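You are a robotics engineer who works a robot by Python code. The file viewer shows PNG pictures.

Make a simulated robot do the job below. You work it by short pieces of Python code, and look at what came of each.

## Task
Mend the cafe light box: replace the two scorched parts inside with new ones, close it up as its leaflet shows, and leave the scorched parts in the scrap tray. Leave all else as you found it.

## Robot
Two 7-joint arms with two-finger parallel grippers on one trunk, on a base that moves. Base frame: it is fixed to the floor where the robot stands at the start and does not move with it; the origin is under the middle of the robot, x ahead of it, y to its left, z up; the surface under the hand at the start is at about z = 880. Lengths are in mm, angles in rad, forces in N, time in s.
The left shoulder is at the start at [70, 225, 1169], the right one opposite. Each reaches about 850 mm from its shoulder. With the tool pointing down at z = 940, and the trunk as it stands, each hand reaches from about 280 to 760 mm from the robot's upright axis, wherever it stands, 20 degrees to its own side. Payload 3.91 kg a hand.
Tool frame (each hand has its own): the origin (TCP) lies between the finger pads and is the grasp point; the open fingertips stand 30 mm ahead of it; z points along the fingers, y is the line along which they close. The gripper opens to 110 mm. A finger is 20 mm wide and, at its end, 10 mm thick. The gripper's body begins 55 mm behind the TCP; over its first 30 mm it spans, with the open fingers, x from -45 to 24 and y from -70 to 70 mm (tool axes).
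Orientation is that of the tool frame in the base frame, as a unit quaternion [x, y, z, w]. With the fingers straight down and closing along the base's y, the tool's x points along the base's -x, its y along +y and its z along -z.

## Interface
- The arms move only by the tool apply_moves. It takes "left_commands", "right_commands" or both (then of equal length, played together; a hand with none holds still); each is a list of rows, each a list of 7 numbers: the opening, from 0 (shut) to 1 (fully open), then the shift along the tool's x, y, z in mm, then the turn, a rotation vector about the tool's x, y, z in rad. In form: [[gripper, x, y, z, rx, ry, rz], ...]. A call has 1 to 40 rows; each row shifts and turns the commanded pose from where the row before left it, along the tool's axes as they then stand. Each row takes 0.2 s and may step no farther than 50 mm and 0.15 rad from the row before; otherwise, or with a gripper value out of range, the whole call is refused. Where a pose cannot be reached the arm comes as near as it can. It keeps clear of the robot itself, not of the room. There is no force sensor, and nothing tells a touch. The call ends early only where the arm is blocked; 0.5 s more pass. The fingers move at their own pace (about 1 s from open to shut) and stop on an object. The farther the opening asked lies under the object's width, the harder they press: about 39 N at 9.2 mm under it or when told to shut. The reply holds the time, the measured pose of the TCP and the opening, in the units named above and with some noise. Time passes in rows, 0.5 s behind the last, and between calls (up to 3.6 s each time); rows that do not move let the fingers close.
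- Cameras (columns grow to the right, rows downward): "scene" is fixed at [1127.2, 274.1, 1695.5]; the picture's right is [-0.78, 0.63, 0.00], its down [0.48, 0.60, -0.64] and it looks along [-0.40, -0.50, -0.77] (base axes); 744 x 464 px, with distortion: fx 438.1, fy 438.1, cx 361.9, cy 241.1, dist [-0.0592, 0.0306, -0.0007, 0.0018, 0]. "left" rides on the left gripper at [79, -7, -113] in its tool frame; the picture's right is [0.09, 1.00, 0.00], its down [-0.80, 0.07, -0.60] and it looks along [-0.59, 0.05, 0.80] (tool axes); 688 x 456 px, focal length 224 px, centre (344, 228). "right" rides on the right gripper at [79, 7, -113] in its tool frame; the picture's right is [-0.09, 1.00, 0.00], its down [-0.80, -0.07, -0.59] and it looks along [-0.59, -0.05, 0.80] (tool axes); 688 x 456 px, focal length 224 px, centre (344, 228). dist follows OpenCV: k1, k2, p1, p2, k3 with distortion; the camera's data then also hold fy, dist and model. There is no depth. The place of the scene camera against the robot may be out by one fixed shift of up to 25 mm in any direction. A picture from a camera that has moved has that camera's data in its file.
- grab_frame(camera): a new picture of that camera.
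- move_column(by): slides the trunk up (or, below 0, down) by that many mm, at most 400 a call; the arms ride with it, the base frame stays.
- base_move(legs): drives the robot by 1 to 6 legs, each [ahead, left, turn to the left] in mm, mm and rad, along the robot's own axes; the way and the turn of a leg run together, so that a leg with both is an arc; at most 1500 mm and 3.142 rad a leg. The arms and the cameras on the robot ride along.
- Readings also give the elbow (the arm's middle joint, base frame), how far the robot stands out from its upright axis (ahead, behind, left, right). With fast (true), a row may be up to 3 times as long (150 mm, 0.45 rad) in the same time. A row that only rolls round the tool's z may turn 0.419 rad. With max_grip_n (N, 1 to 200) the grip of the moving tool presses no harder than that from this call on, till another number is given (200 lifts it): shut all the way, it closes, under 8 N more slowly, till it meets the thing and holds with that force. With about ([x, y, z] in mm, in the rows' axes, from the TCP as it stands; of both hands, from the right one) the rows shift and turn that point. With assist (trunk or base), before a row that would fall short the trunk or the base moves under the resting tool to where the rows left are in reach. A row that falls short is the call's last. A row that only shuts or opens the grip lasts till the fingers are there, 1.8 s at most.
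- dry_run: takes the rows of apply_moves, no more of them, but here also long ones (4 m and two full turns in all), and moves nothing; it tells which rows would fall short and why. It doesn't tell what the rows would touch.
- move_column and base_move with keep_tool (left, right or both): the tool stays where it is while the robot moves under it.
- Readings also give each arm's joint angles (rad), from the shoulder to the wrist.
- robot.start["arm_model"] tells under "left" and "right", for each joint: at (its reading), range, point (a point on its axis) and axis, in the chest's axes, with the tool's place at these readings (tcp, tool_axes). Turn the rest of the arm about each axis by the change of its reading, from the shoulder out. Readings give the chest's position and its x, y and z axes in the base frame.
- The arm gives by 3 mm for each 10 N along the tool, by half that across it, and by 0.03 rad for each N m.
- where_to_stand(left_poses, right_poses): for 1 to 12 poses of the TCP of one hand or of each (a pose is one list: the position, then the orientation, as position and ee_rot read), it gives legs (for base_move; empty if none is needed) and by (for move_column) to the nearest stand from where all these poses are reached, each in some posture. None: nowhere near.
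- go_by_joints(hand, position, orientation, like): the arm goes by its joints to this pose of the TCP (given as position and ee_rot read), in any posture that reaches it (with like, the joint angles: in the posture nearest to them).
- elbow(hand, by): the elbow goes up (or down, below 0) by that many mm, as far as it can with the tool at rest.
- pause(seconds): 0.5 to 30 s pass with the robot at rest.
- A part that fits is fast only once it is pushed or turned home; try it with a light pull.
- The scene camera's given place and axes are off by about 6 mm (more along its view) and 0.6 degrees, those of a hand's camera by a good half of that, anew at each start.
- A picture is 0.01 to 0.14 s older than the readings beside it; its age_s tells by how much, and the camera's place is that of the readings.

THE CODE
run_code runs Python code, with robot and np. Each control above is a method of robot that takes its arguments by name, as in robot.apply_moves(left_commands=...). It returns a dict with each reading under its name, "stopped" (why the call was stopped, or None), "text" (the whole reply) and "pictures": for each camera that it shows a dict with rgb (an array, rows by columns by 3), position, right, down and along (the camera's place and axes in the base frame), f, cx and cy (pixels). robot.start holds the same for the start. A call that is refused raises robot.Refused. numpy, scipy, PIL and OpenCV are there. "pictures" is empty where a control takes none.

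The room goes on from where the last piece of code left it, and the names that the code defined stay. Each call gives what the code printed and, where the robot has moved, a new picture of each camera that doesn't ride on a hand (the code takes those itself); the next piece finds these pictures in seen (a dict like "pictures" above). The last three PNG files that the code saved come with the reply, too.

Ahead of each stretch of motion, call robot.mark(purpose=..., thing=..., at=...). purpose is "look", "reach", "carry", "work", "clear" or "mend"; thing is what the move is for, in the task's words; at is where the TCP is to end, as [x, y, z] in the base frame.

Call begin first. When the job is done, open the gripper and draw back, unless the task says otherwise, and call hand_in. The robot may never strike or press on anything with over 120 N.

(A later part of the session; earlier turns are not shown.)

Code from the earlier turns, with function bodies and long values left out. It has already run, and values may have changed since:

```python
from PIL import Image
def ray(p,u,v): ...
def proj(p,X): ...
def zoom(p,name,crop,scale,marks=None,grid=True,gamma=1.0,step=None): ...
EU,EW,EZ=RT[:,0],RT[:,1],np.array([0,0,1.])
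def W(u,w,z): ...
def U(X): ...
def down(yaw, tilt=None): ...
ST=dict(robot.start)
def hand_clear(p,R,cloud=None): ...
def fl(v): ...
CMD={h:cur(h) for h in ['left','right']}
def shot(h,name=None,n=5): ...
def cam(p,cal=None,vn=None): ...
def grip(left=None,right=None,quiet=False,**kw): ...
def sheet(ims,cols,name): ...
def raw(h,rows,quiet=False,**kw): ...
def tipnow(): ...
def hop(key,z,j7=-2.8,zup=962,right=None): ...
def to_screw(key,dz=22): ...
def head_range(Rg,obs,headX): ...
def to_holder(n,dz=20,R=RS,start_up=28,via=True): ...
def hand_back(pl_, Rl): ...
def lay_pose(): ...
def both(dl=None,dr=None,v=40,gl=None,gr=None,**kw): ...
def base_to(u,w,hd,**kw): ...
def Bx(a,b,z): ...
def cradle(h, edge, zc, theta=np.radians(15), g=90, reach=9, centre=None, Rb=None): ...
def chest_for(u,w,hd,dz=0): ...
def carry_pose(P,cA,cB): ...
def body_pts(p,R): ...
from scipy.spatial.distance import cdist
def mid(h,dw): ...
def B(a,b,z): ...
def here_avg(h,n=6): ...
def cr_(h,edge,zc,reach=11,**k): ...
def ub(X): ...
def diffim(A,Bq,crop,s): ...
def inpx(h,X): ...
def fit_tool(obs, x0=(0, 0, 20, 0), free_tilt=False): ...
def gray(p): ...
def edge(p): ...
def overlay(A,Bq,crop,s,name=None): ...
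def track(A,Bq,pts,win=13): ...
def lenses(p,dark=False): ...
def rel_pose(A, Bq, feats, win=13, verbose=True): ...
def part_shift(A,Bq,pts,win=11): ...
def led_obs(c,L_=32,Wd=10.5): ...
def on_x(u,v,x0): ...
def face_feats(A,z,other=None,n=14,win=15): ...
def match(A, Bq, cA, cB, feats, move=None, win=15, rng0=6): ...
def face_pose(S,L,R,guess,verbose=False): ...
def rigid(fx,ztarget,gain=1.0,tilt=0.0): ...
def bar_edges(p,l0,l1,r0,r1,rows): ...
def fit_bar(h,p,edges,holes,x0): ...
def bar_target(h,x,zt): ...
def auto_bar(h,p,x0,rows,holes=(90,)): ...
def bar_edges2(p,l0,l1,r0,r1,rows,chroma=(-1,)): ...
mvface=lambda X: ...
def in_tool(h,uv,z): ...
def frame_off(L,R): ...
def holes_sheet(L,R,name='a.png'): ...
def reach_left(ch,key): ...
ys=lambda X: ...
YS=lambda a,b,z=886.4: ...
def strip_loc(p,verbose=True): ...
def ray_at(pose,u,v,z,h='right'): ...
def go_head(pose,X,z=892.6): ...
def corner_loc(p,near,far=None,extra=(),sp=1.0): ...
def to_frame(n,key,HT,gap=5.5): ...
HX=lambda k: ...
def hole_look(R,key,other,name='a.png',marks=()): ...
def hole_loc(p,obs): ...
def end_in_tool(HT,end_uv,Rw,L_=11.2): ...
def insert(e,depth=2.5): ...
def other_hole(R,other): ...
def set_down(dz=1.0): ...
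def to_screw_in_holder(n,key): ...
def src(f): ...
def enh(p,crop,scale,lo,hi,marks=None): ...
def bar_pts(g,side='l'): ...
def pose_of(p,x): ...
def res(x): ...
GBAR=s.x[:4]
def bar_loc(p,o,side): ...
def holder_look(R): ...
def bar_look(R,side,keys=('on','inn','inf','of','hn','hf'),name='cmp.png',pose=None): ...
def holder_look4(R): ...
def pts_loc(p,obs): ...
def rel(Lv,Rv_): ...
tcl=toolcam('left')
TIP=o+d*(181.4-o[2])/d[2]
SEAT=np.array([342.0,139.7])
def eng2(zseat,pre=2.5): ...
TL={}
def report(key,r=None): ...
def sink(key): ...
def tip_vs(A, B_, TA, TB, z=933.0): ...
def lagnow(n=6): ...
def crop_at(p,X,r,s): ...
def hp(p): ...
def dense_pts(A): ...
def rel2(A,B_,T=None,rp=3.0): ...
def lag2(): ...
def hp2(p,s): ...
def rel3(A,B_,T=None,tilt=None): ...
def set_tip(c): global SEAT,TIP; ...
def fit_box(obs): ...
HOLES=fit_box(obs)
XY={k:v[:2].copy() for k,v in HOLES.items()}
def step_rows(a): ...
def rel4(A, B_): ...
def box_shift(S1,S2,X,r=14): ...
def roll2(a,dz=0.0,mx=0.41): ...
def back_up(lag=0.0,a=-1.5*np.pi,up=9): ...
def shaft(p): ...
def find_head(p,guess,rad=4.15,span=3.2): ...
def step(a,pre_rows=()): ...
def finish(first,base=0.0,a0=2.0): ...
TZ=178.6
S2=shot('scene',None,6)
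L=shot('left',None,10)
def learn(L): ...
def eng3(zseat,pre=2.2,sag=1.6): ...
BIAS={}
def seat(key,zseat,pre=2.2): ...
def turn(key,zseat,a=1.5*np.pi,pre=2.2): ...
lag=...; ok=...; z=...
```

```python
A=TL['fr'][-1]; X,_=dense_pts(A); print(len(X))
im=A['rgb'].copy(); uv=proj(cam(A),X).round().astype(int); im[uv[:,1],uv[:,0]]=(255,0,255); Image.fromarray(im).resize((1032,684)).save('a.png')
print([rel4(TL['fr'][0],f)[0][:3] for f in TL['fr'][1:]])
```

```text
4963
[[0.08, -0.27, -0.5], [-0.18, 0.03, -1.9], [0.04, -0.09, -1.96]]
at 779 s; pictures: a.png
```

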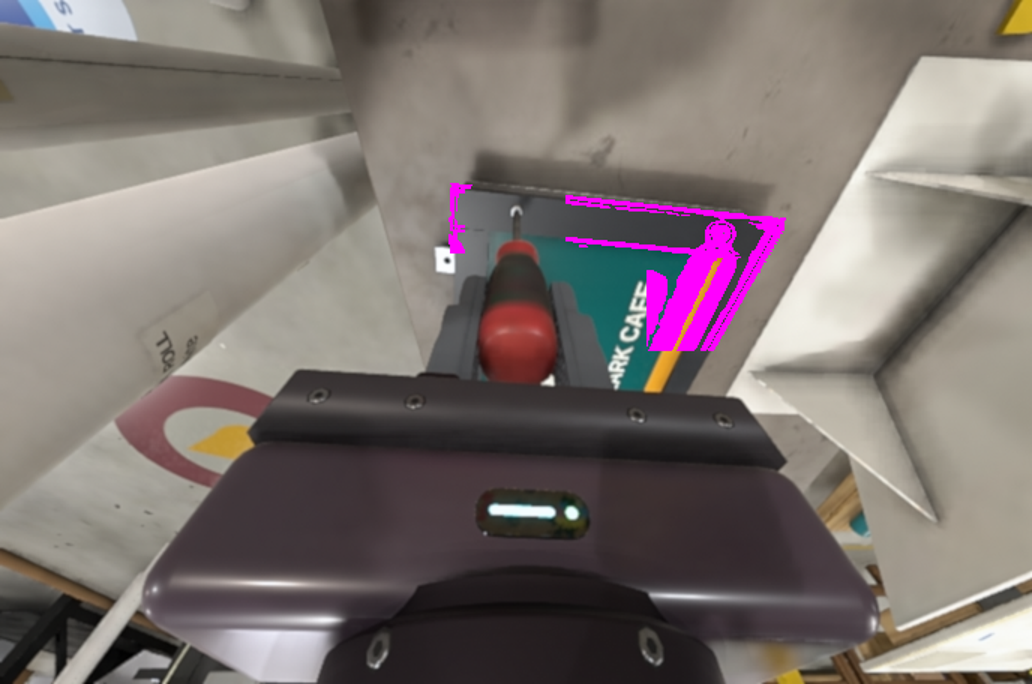

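```python
def careful(key,zseat,base=0.0):
    # one stroke; returns (home, lag, angle turned)
    seat(key,zseat); gap0=ST['left_finger_gap']; limit=ST['left_joint angles'][6]+2.8; full=1.5*np.pi
    lg=step(2.3); done=2.3; ramp=False
    while True:
        x=lg-base; ramp|=x<-0.0075
        if x<-0.031 or ST['left_finger_gap']-gap0>0.35: return True,lg,done
        end=limit if ramp else full
        if done>end-0.1: return False,lg,done
        a=min(2.42 if (x>-0.004 and not ramp) else 1.2 if x>-0.0075 else 0.9 if x>-0.012 else 0.5 if x>-0.021 else 0.22,end-done)
        lg=step(a); done+=a
HS=[]; z=939.2
back_up(lag); home,lag,done=careful('fr',z); print(home,lag,done)
```

```text
aim -0.4 -0.1 down 9.1 [off -0.8 0.2] a 2.30 lag 0.001 z 938.3 cmd 938.2 j7 0.42 gap 29.2 [343.9 139.9]
a 2.41 lag -0.002 z 937.7 cmd 937.9 j7 -1.99 gap 29.2 [343.9 140.9]
False -0.001910032750701434 4.71238898038469
at 787 s; pictures: scene
```

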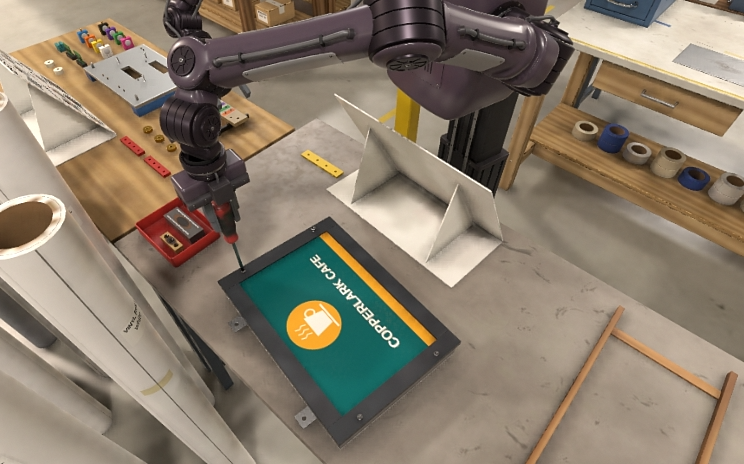

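```python
z=938.2
back_up(lag); home,lag,done=careful('fr',z); print(home,lag,done)
```

```text
aim -0.2 0.4 down 9.3 [off -0.8 0.2] a 2.30 lag -0.001 z 936.6 cmd 937.2 j7 0.41 gap 29.2 [343.9 139.8]
a 2.41 lag -0.012 z 936.3 cmd 936.9 j7 -1.99 gap 29.2 [343.9 140.9]
a 0.69 lag -0.012 z 936.7 cmd 936.8 j7 -2.59 gap 29.2 [343.9 141.4]
False -0.011528722642095748 5.406
at 796 s; pictures: scene
```

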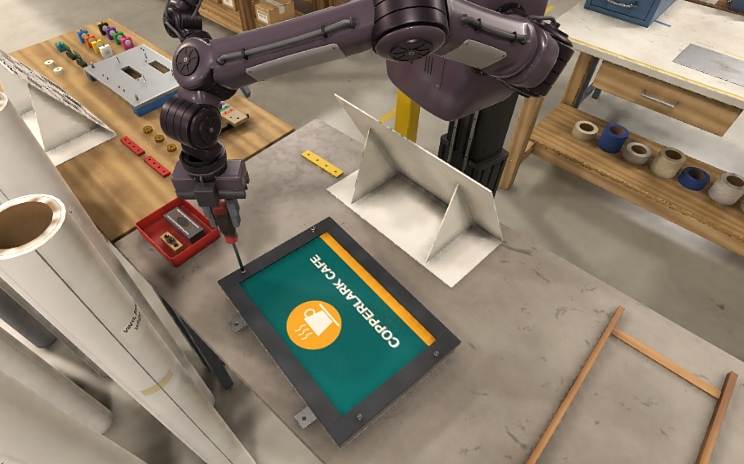

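```python
def let_go(lag):
    A=shot('left',None,6); S1=shot('scene',None,6); b=min(lag,0)-0.022
    raw('left',[[0,0,0,-1.5,0,0,b/2],[0,0,0,-1.5,0,0,b/2],[0,0,0,-1.5,0,0,0],[0,0,0,-2.5,0,0,0]],quiet=True)
    B_=shot('left',None,6); S2=shot('scene',None,6); x,e_=rel4(A,B_); print('rise',x,e_,'lag',round(lagnow(1)[0],3),'box',[box_shift(S1,S2,HOLES[k]+W(*d,0),9) for k,d in(('fr',(50,15)),('nr',(-30,30)))])
    return x[2]>3.0,b
free,b=let_go(lag); print(free)
```

```text
rise [1.21, 1.49, 2.59, 7.78, -4.94, 19.98] 2.7 lag 0.001 box [[0.9800000190734863, 1.0800000429153442], [-0.0, -0.0]]
False
at 798 s; pictures: scene
```

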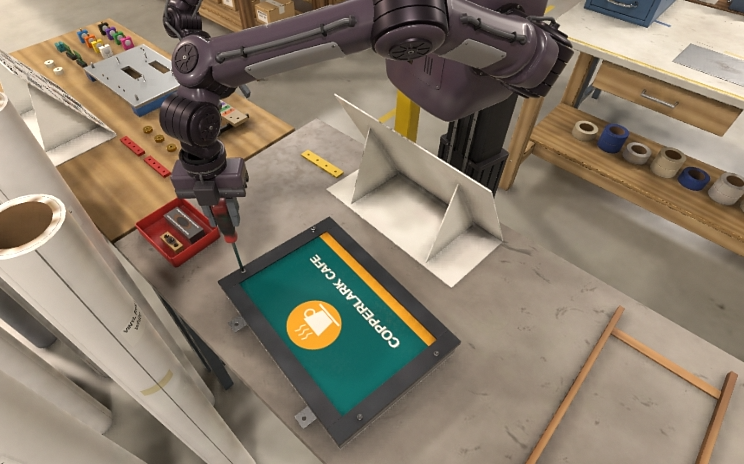

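```python
S3=shot('scene',None,12); P_=bar_pts(GBAR,'r'); Q_=bar_pts(GBAR,'l')
print([box_shift(S2,S3,X,8) for X in (P_['of'],P_['inf'],Q_['of'],Q_['on'],Q_['inf'])])
L=shot('left',None,8); print(U(tipnow()),find_head(L,SEAT,span=3.4))
zoom(L,'a.png',(323,118,365,166),18,[SEAT],step=5)
```

```text
Traceback (most recent call last):
  File "code298", line 2, in <module>
    print([box_shift(S2,S3,X,8) for X in (P_['of'],P_['inf'],Q_['of'],Q_['on'],Q_['inf'])])
           ~~~~~~~~~^^^^^^^^^^^
  File "code277", line 7, in box_shift
    H=np.eye(2,3,dtype=np.float32); cc,H=cv2.findTransformECC(a,b,H,cv2.MOTION_TRANSLATION,(3,50,1e-6),None,1); return H[:,2].round(2).tolist()
                                         ~~~~~~~~~~~~~~~~~~~~^^^^^^^^^^^^^^^^^^^^^^^^^^^^^^^^^^^^^^^^^^^^^^^^^
cv2.error: OpenCV(4.12.0) /io/opencv/modules/video/src/ecc.cpp:589: error: (-7:Iterations do not converge) The algorithm stopped before its convergence. The correlation is going to be minimized. Images may be uncorrelated or non-overlapped in function 'findTransformECC'
at 798 s; pictures: none, as the robot has not moved
```

```python
def sdiff(A,B_,name='b.png',crop=(200,200,480,460),g=4):
    d=np.clip(128+g*(B_['rgb'].astype(float)-A['rgb'].astype(float)),0,255).astype(np.uint8); q=dict(A); q['rgb']=d; zoom(q,name,crop,3.5,step=20)
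sdiff(S2,S3)
L=shot('left',None,8); print(U(tipnow()),find_head(L,SEAT,span=3.4))
zoom(L,'a.png',(323,118,365,166),18,[SEAT],step=5)
```

```text
[ 905.6 -463.8  939.3] (array([343.9, 139.2]), np.float64(8.347792829960197))
at 798 s; pictures: b.png, a.png
```

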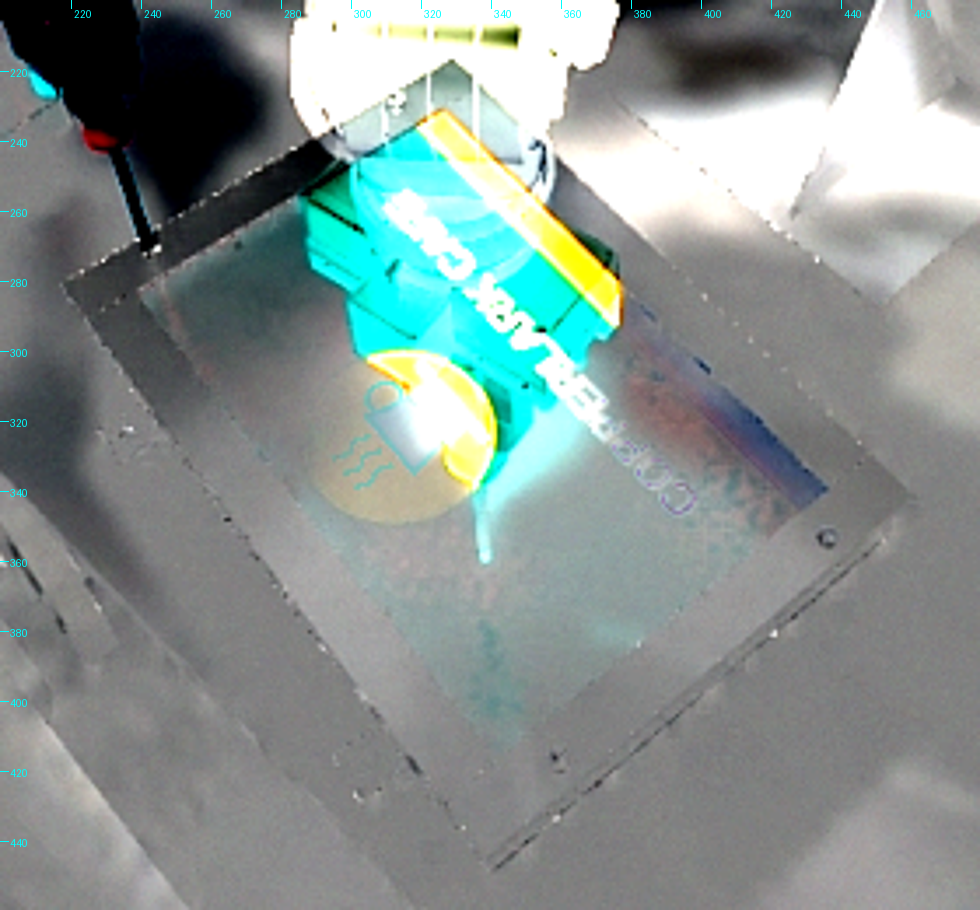

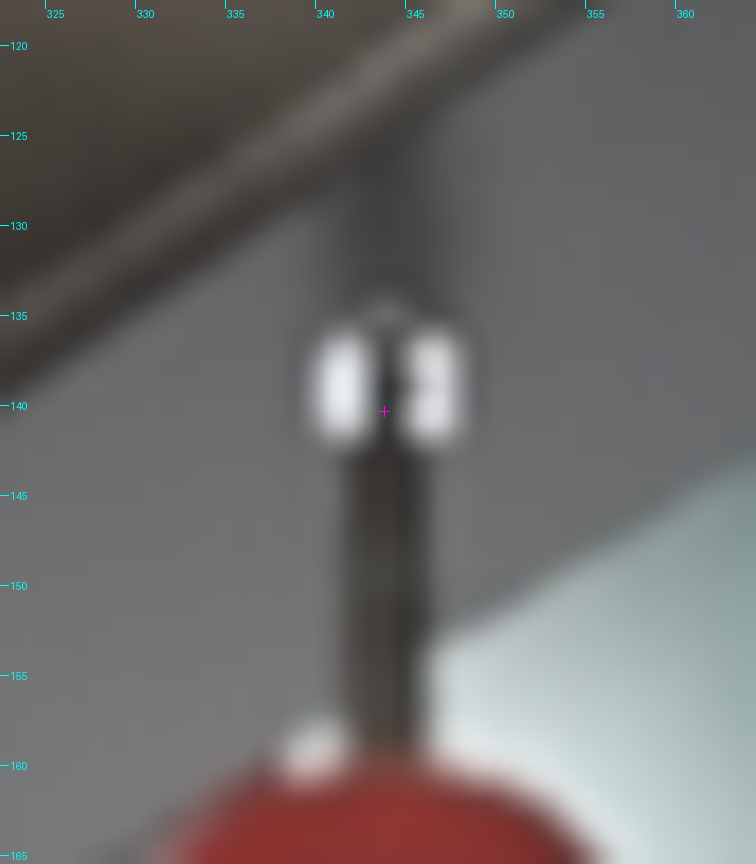

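```python
raw('left',[[0,0,0,-3.5,0,0,0]]+roll2(-(np.pi+0.015)),quiet=True)
print(U(tipnow()),U(CMD['left'][0]+CMD['left'][1]@TIP))
CMD['left']=(CMD['left'][0]-[0,0,1.0],CMD['left'][1])
seat('fr',937.4,1.8)
def last(base=0.0,a0=0.7):
    gap0=ST['left_finger_gap']; limit=ST['left_joint angles'][6]+2.8; lg=step(a0); done=a0
    while True:
        x=lg-base
        if x<-0.031 or ST['left_finger_gap']-gap0>0.35: return True,lg,done
        if done>limit-0.1: return False,lg,done
        a=min(0.9 if x>-0.010 else 0.5 if x>-0.019 else 0.2,limit-done); lg=step(a); done+=a
HS=[]; home,lag,done=last(); print(home,lag,done)
sheet([zoom(v,None,(314,120,374,260),6,[SEAT],step=10,gamma=0.7) for v in HS[-3:]],3,'a.png')
```

```text
[ 905.4 -464.6  943.3] [ 905.1 -464.9  947.3]
  aim -0.5 -1.0 down 9.1 [off 0.5 0.1] a 0.70 lag -0.023 z 937.0 cmd 937.1 j7 -0.17 gap 29.2 [343.5 140.1]
a 0.20 lag -0.017 z 937.4 cmd 937.1 j7 -0.36 gap 29.2 [343.8 140.3]
a 0.50 lag -0.039 z 936.8 cmd 937.0 j7 -0.83 gap 32.5 [343.9 141. ]
True -0.03904290409795969 1.4
at 805 s; pictures: scene, a.png
```

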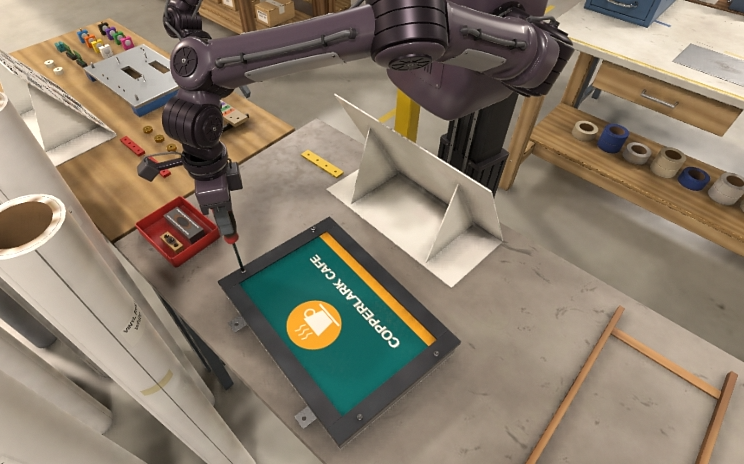

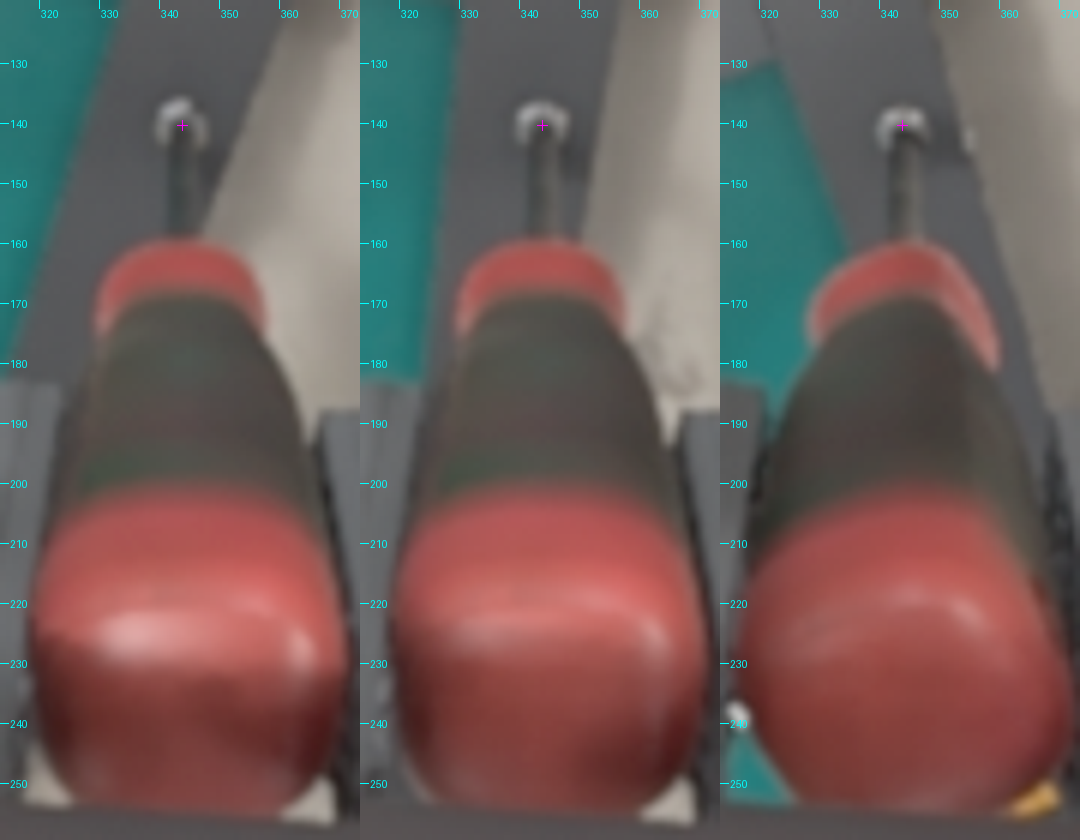

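```python
Ltight=HS[-1]
r=raw('left',[[0,0,0,-2.0,0,0,-0.045],[0,0,0,0,0,0,0]]+[[0,0,0,0,0,0,-0.127]]*5+[[0,0,0,0,0,0,0],[0,0,0,0,0,0,0.03]],max_grip_n=8)
L=shot('left',None,8); print(lagnow(1),find_head(L,(343.7,141),span=3.0),shaft(L))
sheet([zoom(v,None,(314,120,374,260),6,[(343.7,140.3)],step=10,gamma=0.7) for v in [TL['nl'][-1],HS[-2],L]],3,'a.png')
```

```text
left at [ 904.9 -463.9 1115.2] off [ 1.4  0.4 -2.4] rot [ 6.8 -1.  -1.4] read [ 1.2 -2.1  0.6] gap 29.9 q 1.96 0.07 -2.16 1.04 -1.28 0.61 -0.33 clear [150. 311.]
(np.float64(0.0013533516811194146), np.float64(0.0), np.float64(936.6119731015021), np.float64(0.0)) (array([345.2, 141.9]), np.float64(5.186650959059099)) ([np.float64(345.13), np.float64(344.83)], np.float64(162.26), np.float64(205.3))
at 807 s; pictures: scene, a.png
```

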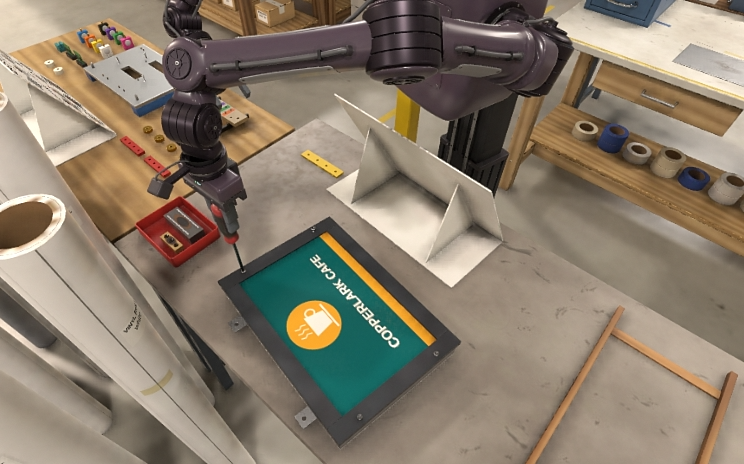

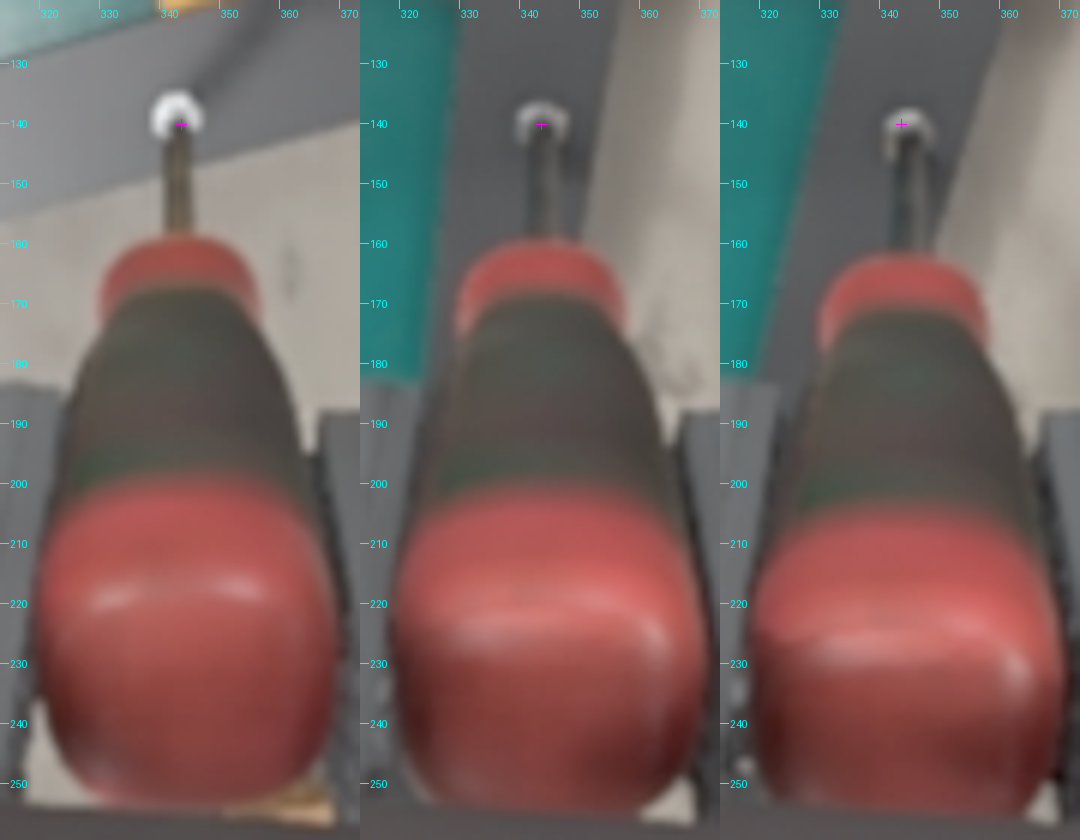

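```python
r=raw('left',[[0,-1.3,1.2,0,0,0,0]],quiet=True)
grip(left=0,max_grip_n=200)
L=shot('left',None,8); c,s=find_head(L,(344.2,141),span=2.5); print(lag2(),c,s,shaft(L)); Lt=L
robot.mark(purpose='clear',thing='screw',at=fl(CMD['left'][0]+EZ*6))
S1=shot('scene',None,8)
r=raw('left',[[0,0,0,-2.0,0,0,0],[0,0,0,-2.0,0,0,0],[0,0,0,-2.0,0,0,0]],quiet=True)
L=shot('left',None,8); S2=shot('scene',None,8); print(lagnow(1),rel4(Lt,L),shaft(L),find_head(L,c-[0,1],span=2.5))
sheet([zoom(v,None,(323,125,365,168),14,[c],step=5,gamma=0.8) for v in (Lt,L)],2,'a.png'); sdiff(S1,S2)
```

```text
left at [ 902.9 -466.3 1114.9] off [ 0.6 -0.8 -2.7] rot [ 5.  -1.4 -0.5] read [ 1.9 -0.   0.4] gap 29.2 q 1.96 0.07 -2.15 1.04 -1.28 0.60 -0.32 clear [150. 309.]
(np.float64(-0.0003), np.float64(0.0005), np.float64(0.0004)) [344.1 140.3] 6.366342945864238 ([np.float64(343.99), np.float64(347.23)], np.float64(161.5), np.float64(205.64))
(np.float64(0.001766505553200165), np.float64(0.0), np.float64(941.1976269397686), np.float64(0.0)) ([-1.01, -1.07, 5.03, -1.96, -0.15, -0.26], np.float64(1.8)) ([np.float64(347.25), np.float64(346.26)], np.float64(161.52), np.float64(205.65)) (array([343.1, 138. ]), np.float64(6.511247086284759))
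at 810 s; pictures: scene, a.png, b.png
```

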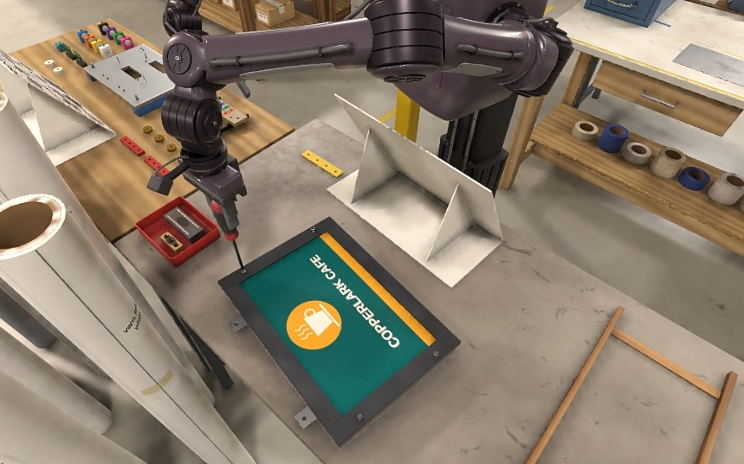

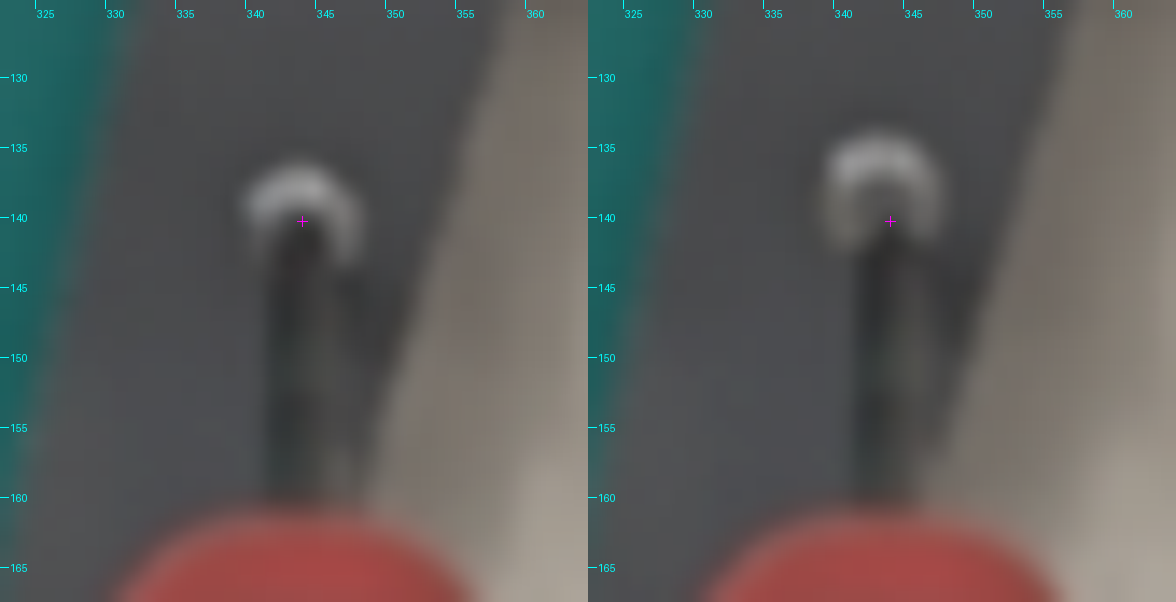

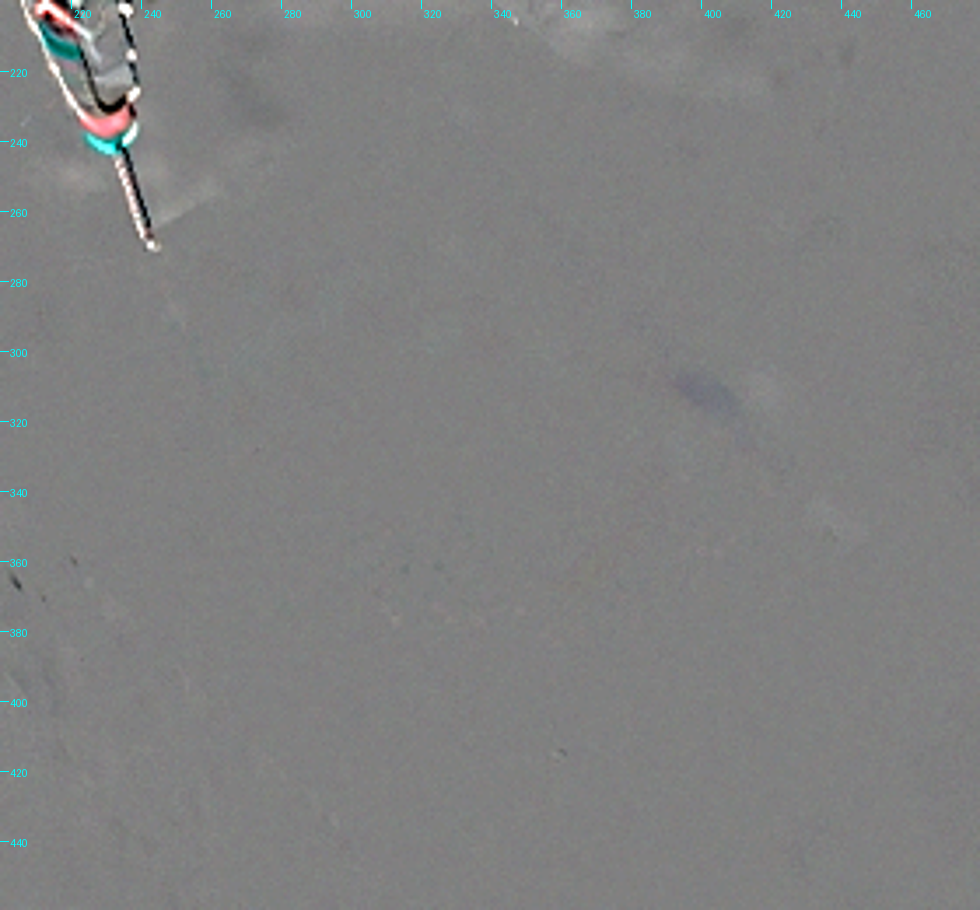

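```python
set_tip((344.0,140.4))
def learn(L):
    (u1,u2),vf,vb=shaft(L)
    if abs(u1-u2)<0.5 and abs(vb-205.6)<0.8 and abs(vf-161.5)<2.0 and abs(u1-SEAT[0])<1.2: set_tip((u1-0.07,140.4+1.95*(vf-161.5)))
tgt=np.r_[XY['nr'],938+TZ]
print('sweep clear',min(hand_clear(tgt,down(a)) for a in np.linspace(-3.1,3.1,25)).round(),'to right hand',min(cdist(body_pts(tgt,down(a)),body_pts(*CMD['right'])).min() for a in np.linspace(-3.1,3.1,25)).round())
robot.mark(purpose='carry',thing='screwdriver',at=fl(np.r_[XY['nr'],952+TZ]))
r=hop('nr',952,2.6,964)
L=shot('left',None,10); m=proj(cam(L),np.r_[XY['nr'],945.5]); c,s=find_head(L,m); print(m,c,s,shaft(L))
zoom(L,'a.png',(323,118,365,166),18,[c,proj(tcl,TIP)],step=5)
print(robot.dry_run(left_commands=[[0,0,0,14,0,0,0],[0,0,0,0,0,0,2.4],[0,0,0,0,0,0,2.6]])['text'])
```

```text
sweep clear 95.0 to right hand 191.0
left n=12 err [0.1 0. ] minclear [148.4 111.8]  1.93  0.41 -1.73  1.89 -1.46  0.31  2.56 elbow [ 724. -149. 1417.] clear arm 148 hand 112
every row is in reach
left at [ 729.  -437.6 1127.3] off [ 1.2 -1.3 -3.3] rot [ 1.  -1.8 -4.6] read [-0.2 -0.4  0.9] gap 29.2 q 2.11 0.36 -1.94 1.90 -1.25 0.41 2.61 clear [157. 113.]
tip [ 729.  -436.8  948.7] [5.934, -0.349]
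[344.  137.4] [343.  137.6] 6.616675508785719 ([np.float64(343.98), np.float64(343.94)], np.float64(161.86), np.float64(205.42))
every row is in reach
at 813 s; pictures: scene, a.png
```

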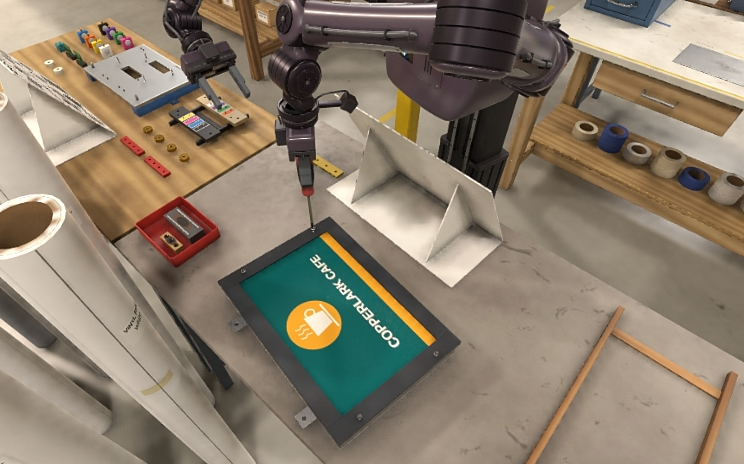

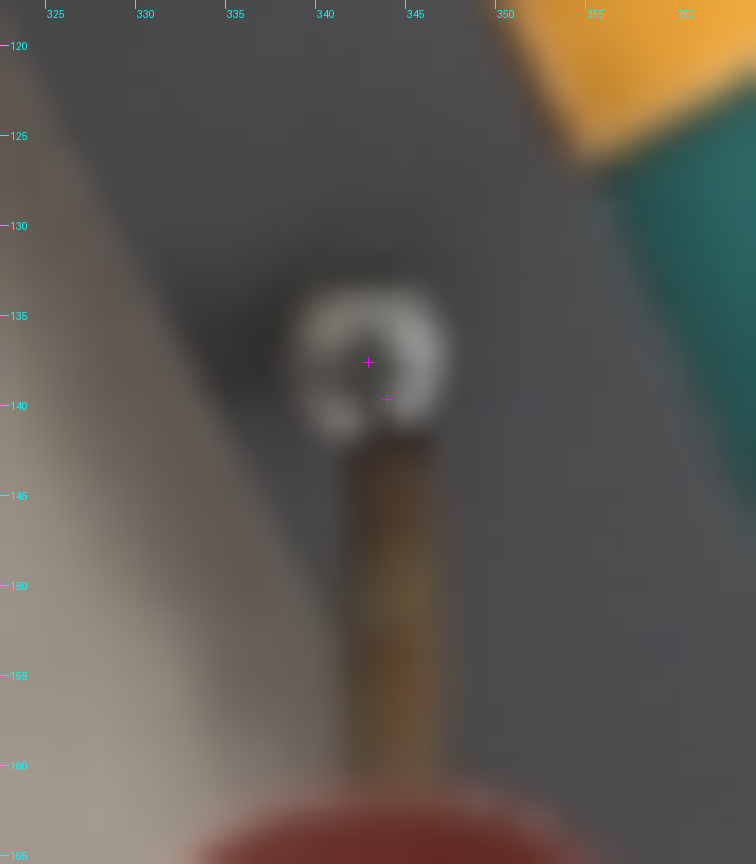

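```python
learn(L); print(TIP,SEAT)
robot.mark(purpose='work',thing='screw',at=fl(np.r_[XY['nr'],938+TZ]))
z=943.2; ok,s,lag=turn('nr',z)
for i in range(2):
    if not ok or lag<-0.010: break
    z-=0.72; back_up(lag); ok,s,lag=turn('nr',z)
zoom(TL['nr'][-1],'a.png',(323,118,365,166),18,[SEAT],step=5)
```

```text
[ -0.2   0.2 178.6] [343.9 141.1]
  aim 2.1 -1.1 down 9.4 [off 0.5 0.3] nr 1 tip [727.6, -437.4, 939.9] defl -2.0 lag 0.003 j7 -1.94 gap 29.2 seated [344.  141.1]
  aim -0.6 -1.1 down 9.0 [off 0.1 -0.0] nr 2 tip [727.5, -436.0, 938.7] defl -2.4 lag 0.003 j7 -1.95 gap 29.2 seated [344.  141.2]
      sank 0.76 [-0.01, -0.0] 1.2 TIP [ -0.3   0.3 178.6]
  aim 0.3 -1.3 down 9.0 [off 0.2 -0.0] nr 3 tip [728.3, -435.2, 939.1] defl -1.4 lag -0.005 j7 -1.91 gap 29.2 seated [343.9 141.5]
      sank 0.28 [-0.05, -0.05] 1.7 TIP [ -0.3   0.3 178.6]
at 832 s; pictures: scene, a.png
```

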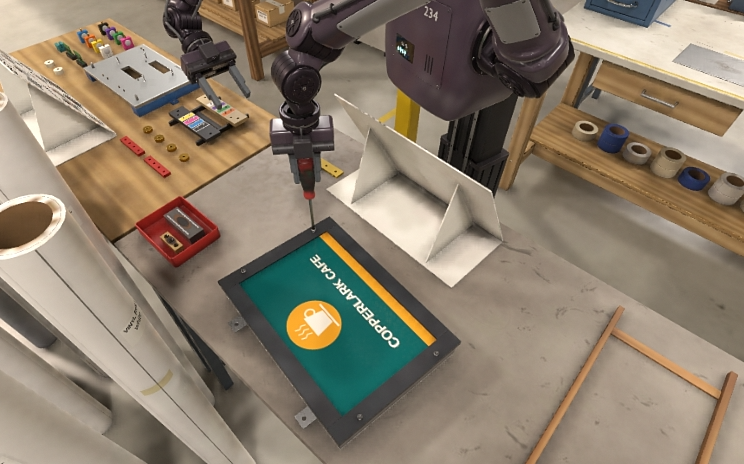

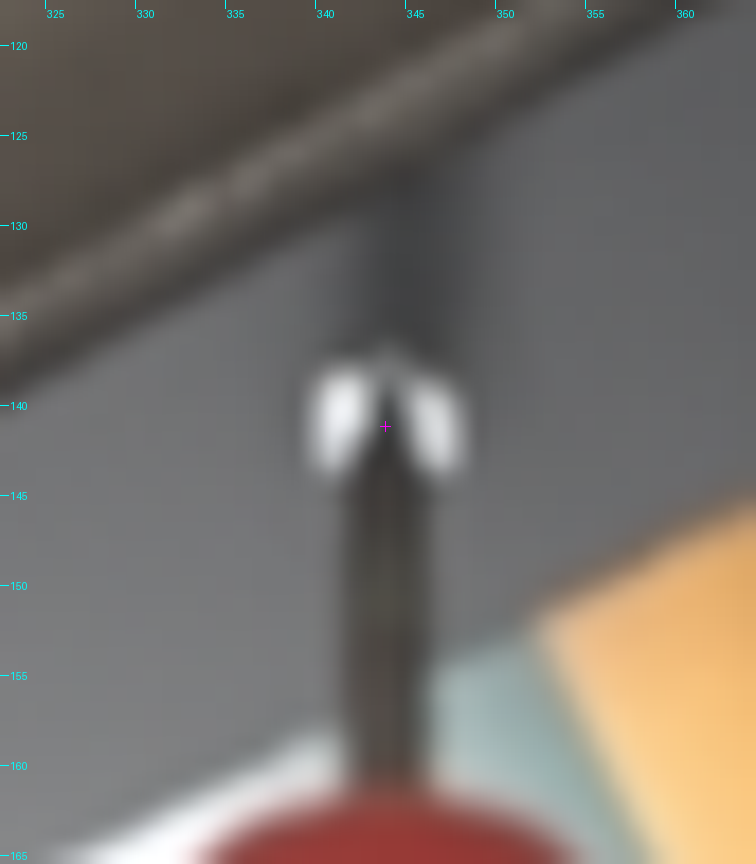

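```python
z-=0.72+1.5
for i in range(3):
    back_up(lag); ok,s,lag=turn('nr',z); z-=0.74
    if not ok or lag<-0.010: break
print([rel4(TL['nr'][0],f)[0][2] for f in TL['nr'][1:]])
```

```text
aim -0.7 2.4 down 10.5 [off 0.2 -0.1] nr 4 tip [726.6, -435.2, 938.9] defl 0.7 lag -0.003 j7 -1.95 gap 29.2 seated [343.8 142. ]
      sank 1.87 [-0.32, 0.04] 1.3 TIP [ -0.4   0.2 178.6]
  aim 0.6 -0.2 down 9.0 [off -0.1 0.4] nr 5 tip [727.3, -435.5, 937.7] defl 0.2 lag -0.004 j7 -1.94 gap 29.2 seated [343.9 141.6]
      sank 1.16 [-0.1, 0.09] 1.6 TIP [ -0.3   0.2 178.6]
  aim -0.6 -1.1 down 9.0 [off 0.1 -0.1] nr 6 tip [726.0, -434.9, 935.7] defl -1.0 lag -0.004 j7 -1.94 gap 29.2 seated [343.8 141.8]
      sank -0.69 [0.14, -0.25] 1.8 TIP [ -0.4   0.2 178.6]
[-0.76, -0.94, -2.58, -3.87, -4.29]
at 854 s; pictures: scene
```

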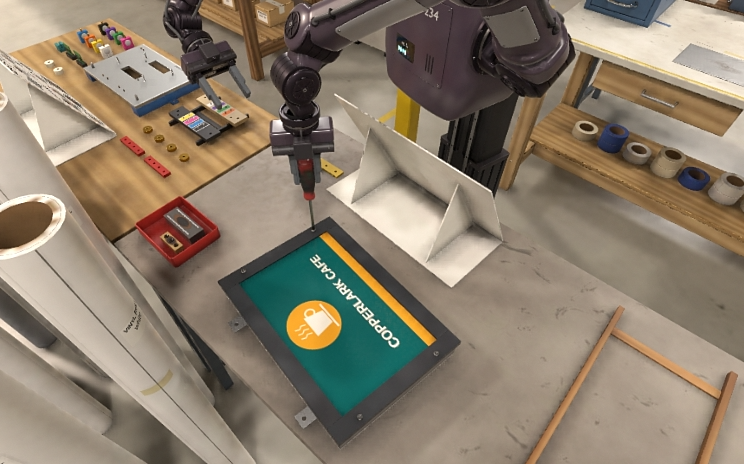

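```python
def careful(key,zseat,base=0.0,a0=2.3):
    seat(key,zseat); gap0=ST['left_finger_gap']; limit=ST['left_joint angles'][6]+2.8; full=1.5*np.pi
    lg=step(a0); done=a0; ramp=False; worst=0
    while True:
        x=lg-base; ramp|=x<-0.0085; worst=min(worst,x)
        if x<-0.031 or ST['left_finger_gap']-gap0>0.35: return True,lg,done
        end=limit if worst<-0.017 else full
        if done>end-0.1: return False,lg,done
        a=min(2.42 if worst>-0.005 else 1.2 if worst>-0.0085 else 0.8 if worst>-0.013 else 0.45 if worst>-0.02 else 0.22,end-done)
        lg=step(a); done+=a
HS=[]; print(z)
back_up(lag); home,lag,done=careful('nr',z); print(home,lag,done)
```

```text
937.3199999999999
  aim -0.3 1.8 down 9.0 [off 0.2 -0.1] a 2.30 lag 0.001 z 936.4 cmd 936.4 j7 0.42 gap 29.2 [343.7 140.2]
a 2.41 lag -0.012 z 935.6 cmd 936.0 j7 -1.93 gap 29.2 [343.5 142. ]
False -0.012262347327979704 4.71238898038469
at 862 s; pictures: scene
```

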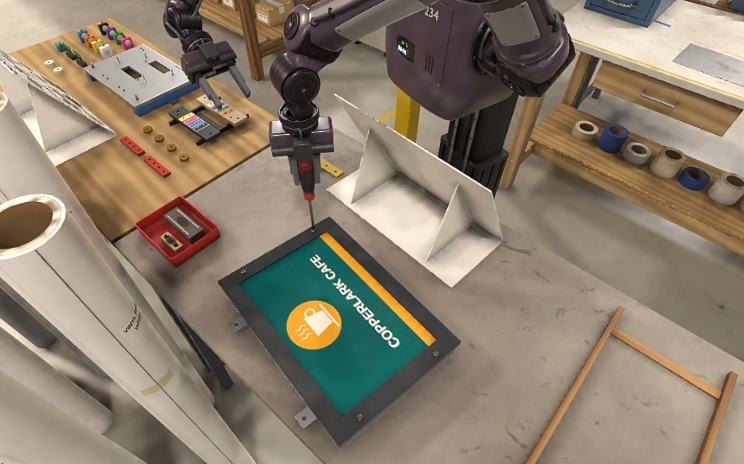

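```python
def let_go(lag,up=7):
    A=shot('left',None,6); S1=shot('scene',None,6); b=min(lag,0)-0.022
    raw('left',[[0,0,0,-1.5,0,0,b/2],[0,0,0,-1.5,0,0,b/2],[0,0,0,-1.5,0,0,0],[0,0,0,-(up-4.5),0,0,0]],quiet=True)
    B_=shot('left',None,6); S2=shot('scene',None,6); x,e_=rel4(A,B_); ca,cb=find_head(A,SEAT,span=2)[0],find_head(B_,SEAT-[0,1],span=3)[0]
    print('rise',x,e_,'lag',round(lagnow(1)[0],3),'head',ca,cb); sdiff(S1,S2)
    return b
b=let_go(lag)
```

```text
rise [0.19, -0.44, 1.99, -4.87, 11.59, 23.37] 2.1 lag -0.002 head [343.5 142. ] [343.7 142. ]
at 863 s; pictures: scene, b.png
```

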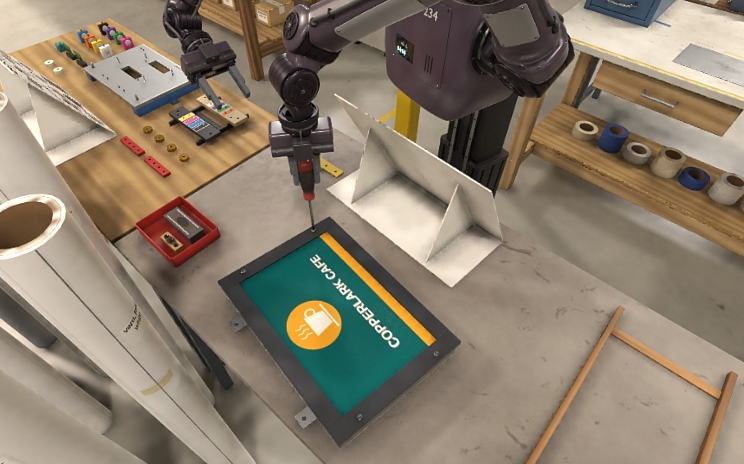

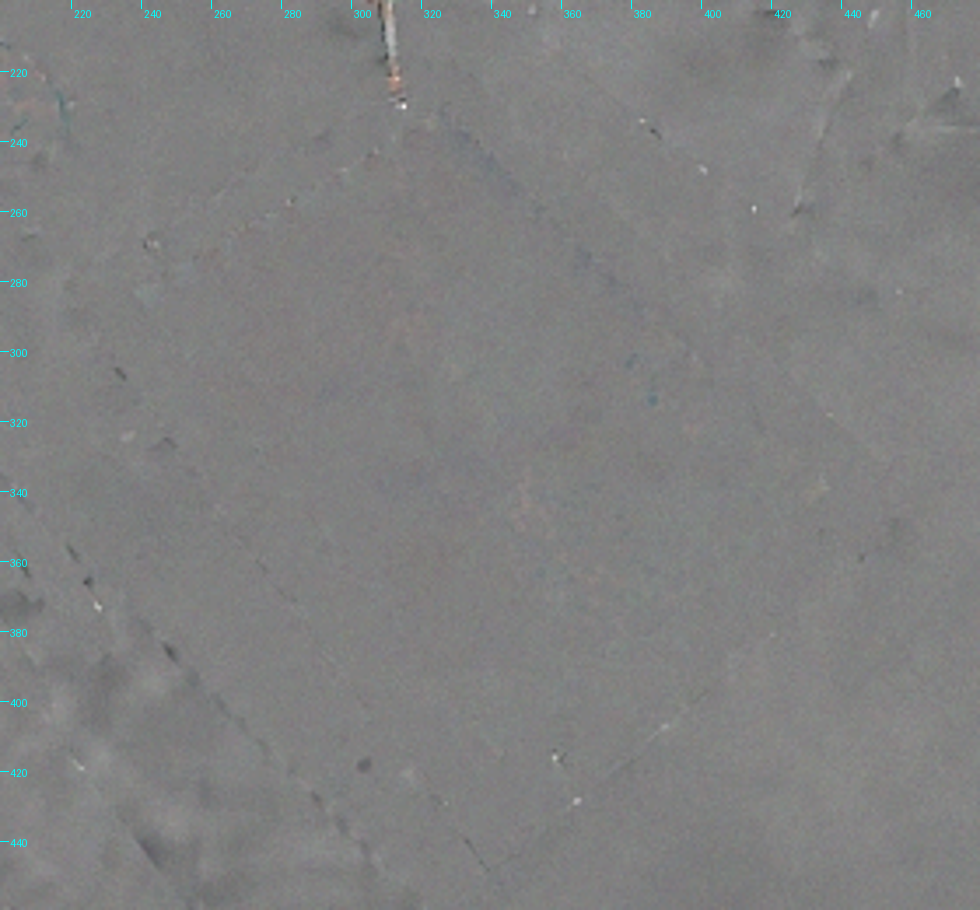

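```python
A=shot('left',None,6); S1=shot('scene',None,6); z0=tipnow()[2]
raw('left',[[0,0,0,-2,0,0,0],[0,0,0,-2,0,0,0]],quiet=True)
B_=shot('left',None,6); S2=shot('scene',None,6); print(z0,tipnow()[2],rel4(A,B_),find_head(B_,SEAT-[0,1],span=3)); sdiff(S1,S2)
sheet([zoom(v,None,(323,125,365,168),14,[SEAT],step=5,gamma=0.8) for v in (HS[-1],A,B_)],3,'a.png')
```

```text
936.455876350691 940.1064025972188 ([1.91, -0.65, 4.51, -3.15, -6.97, -0.11], np.float64(2.0)) (array([345.2, 139.9]), np.float64(9.060889112491525))
at 864 s; pictures: scene, b.png, a.png
```

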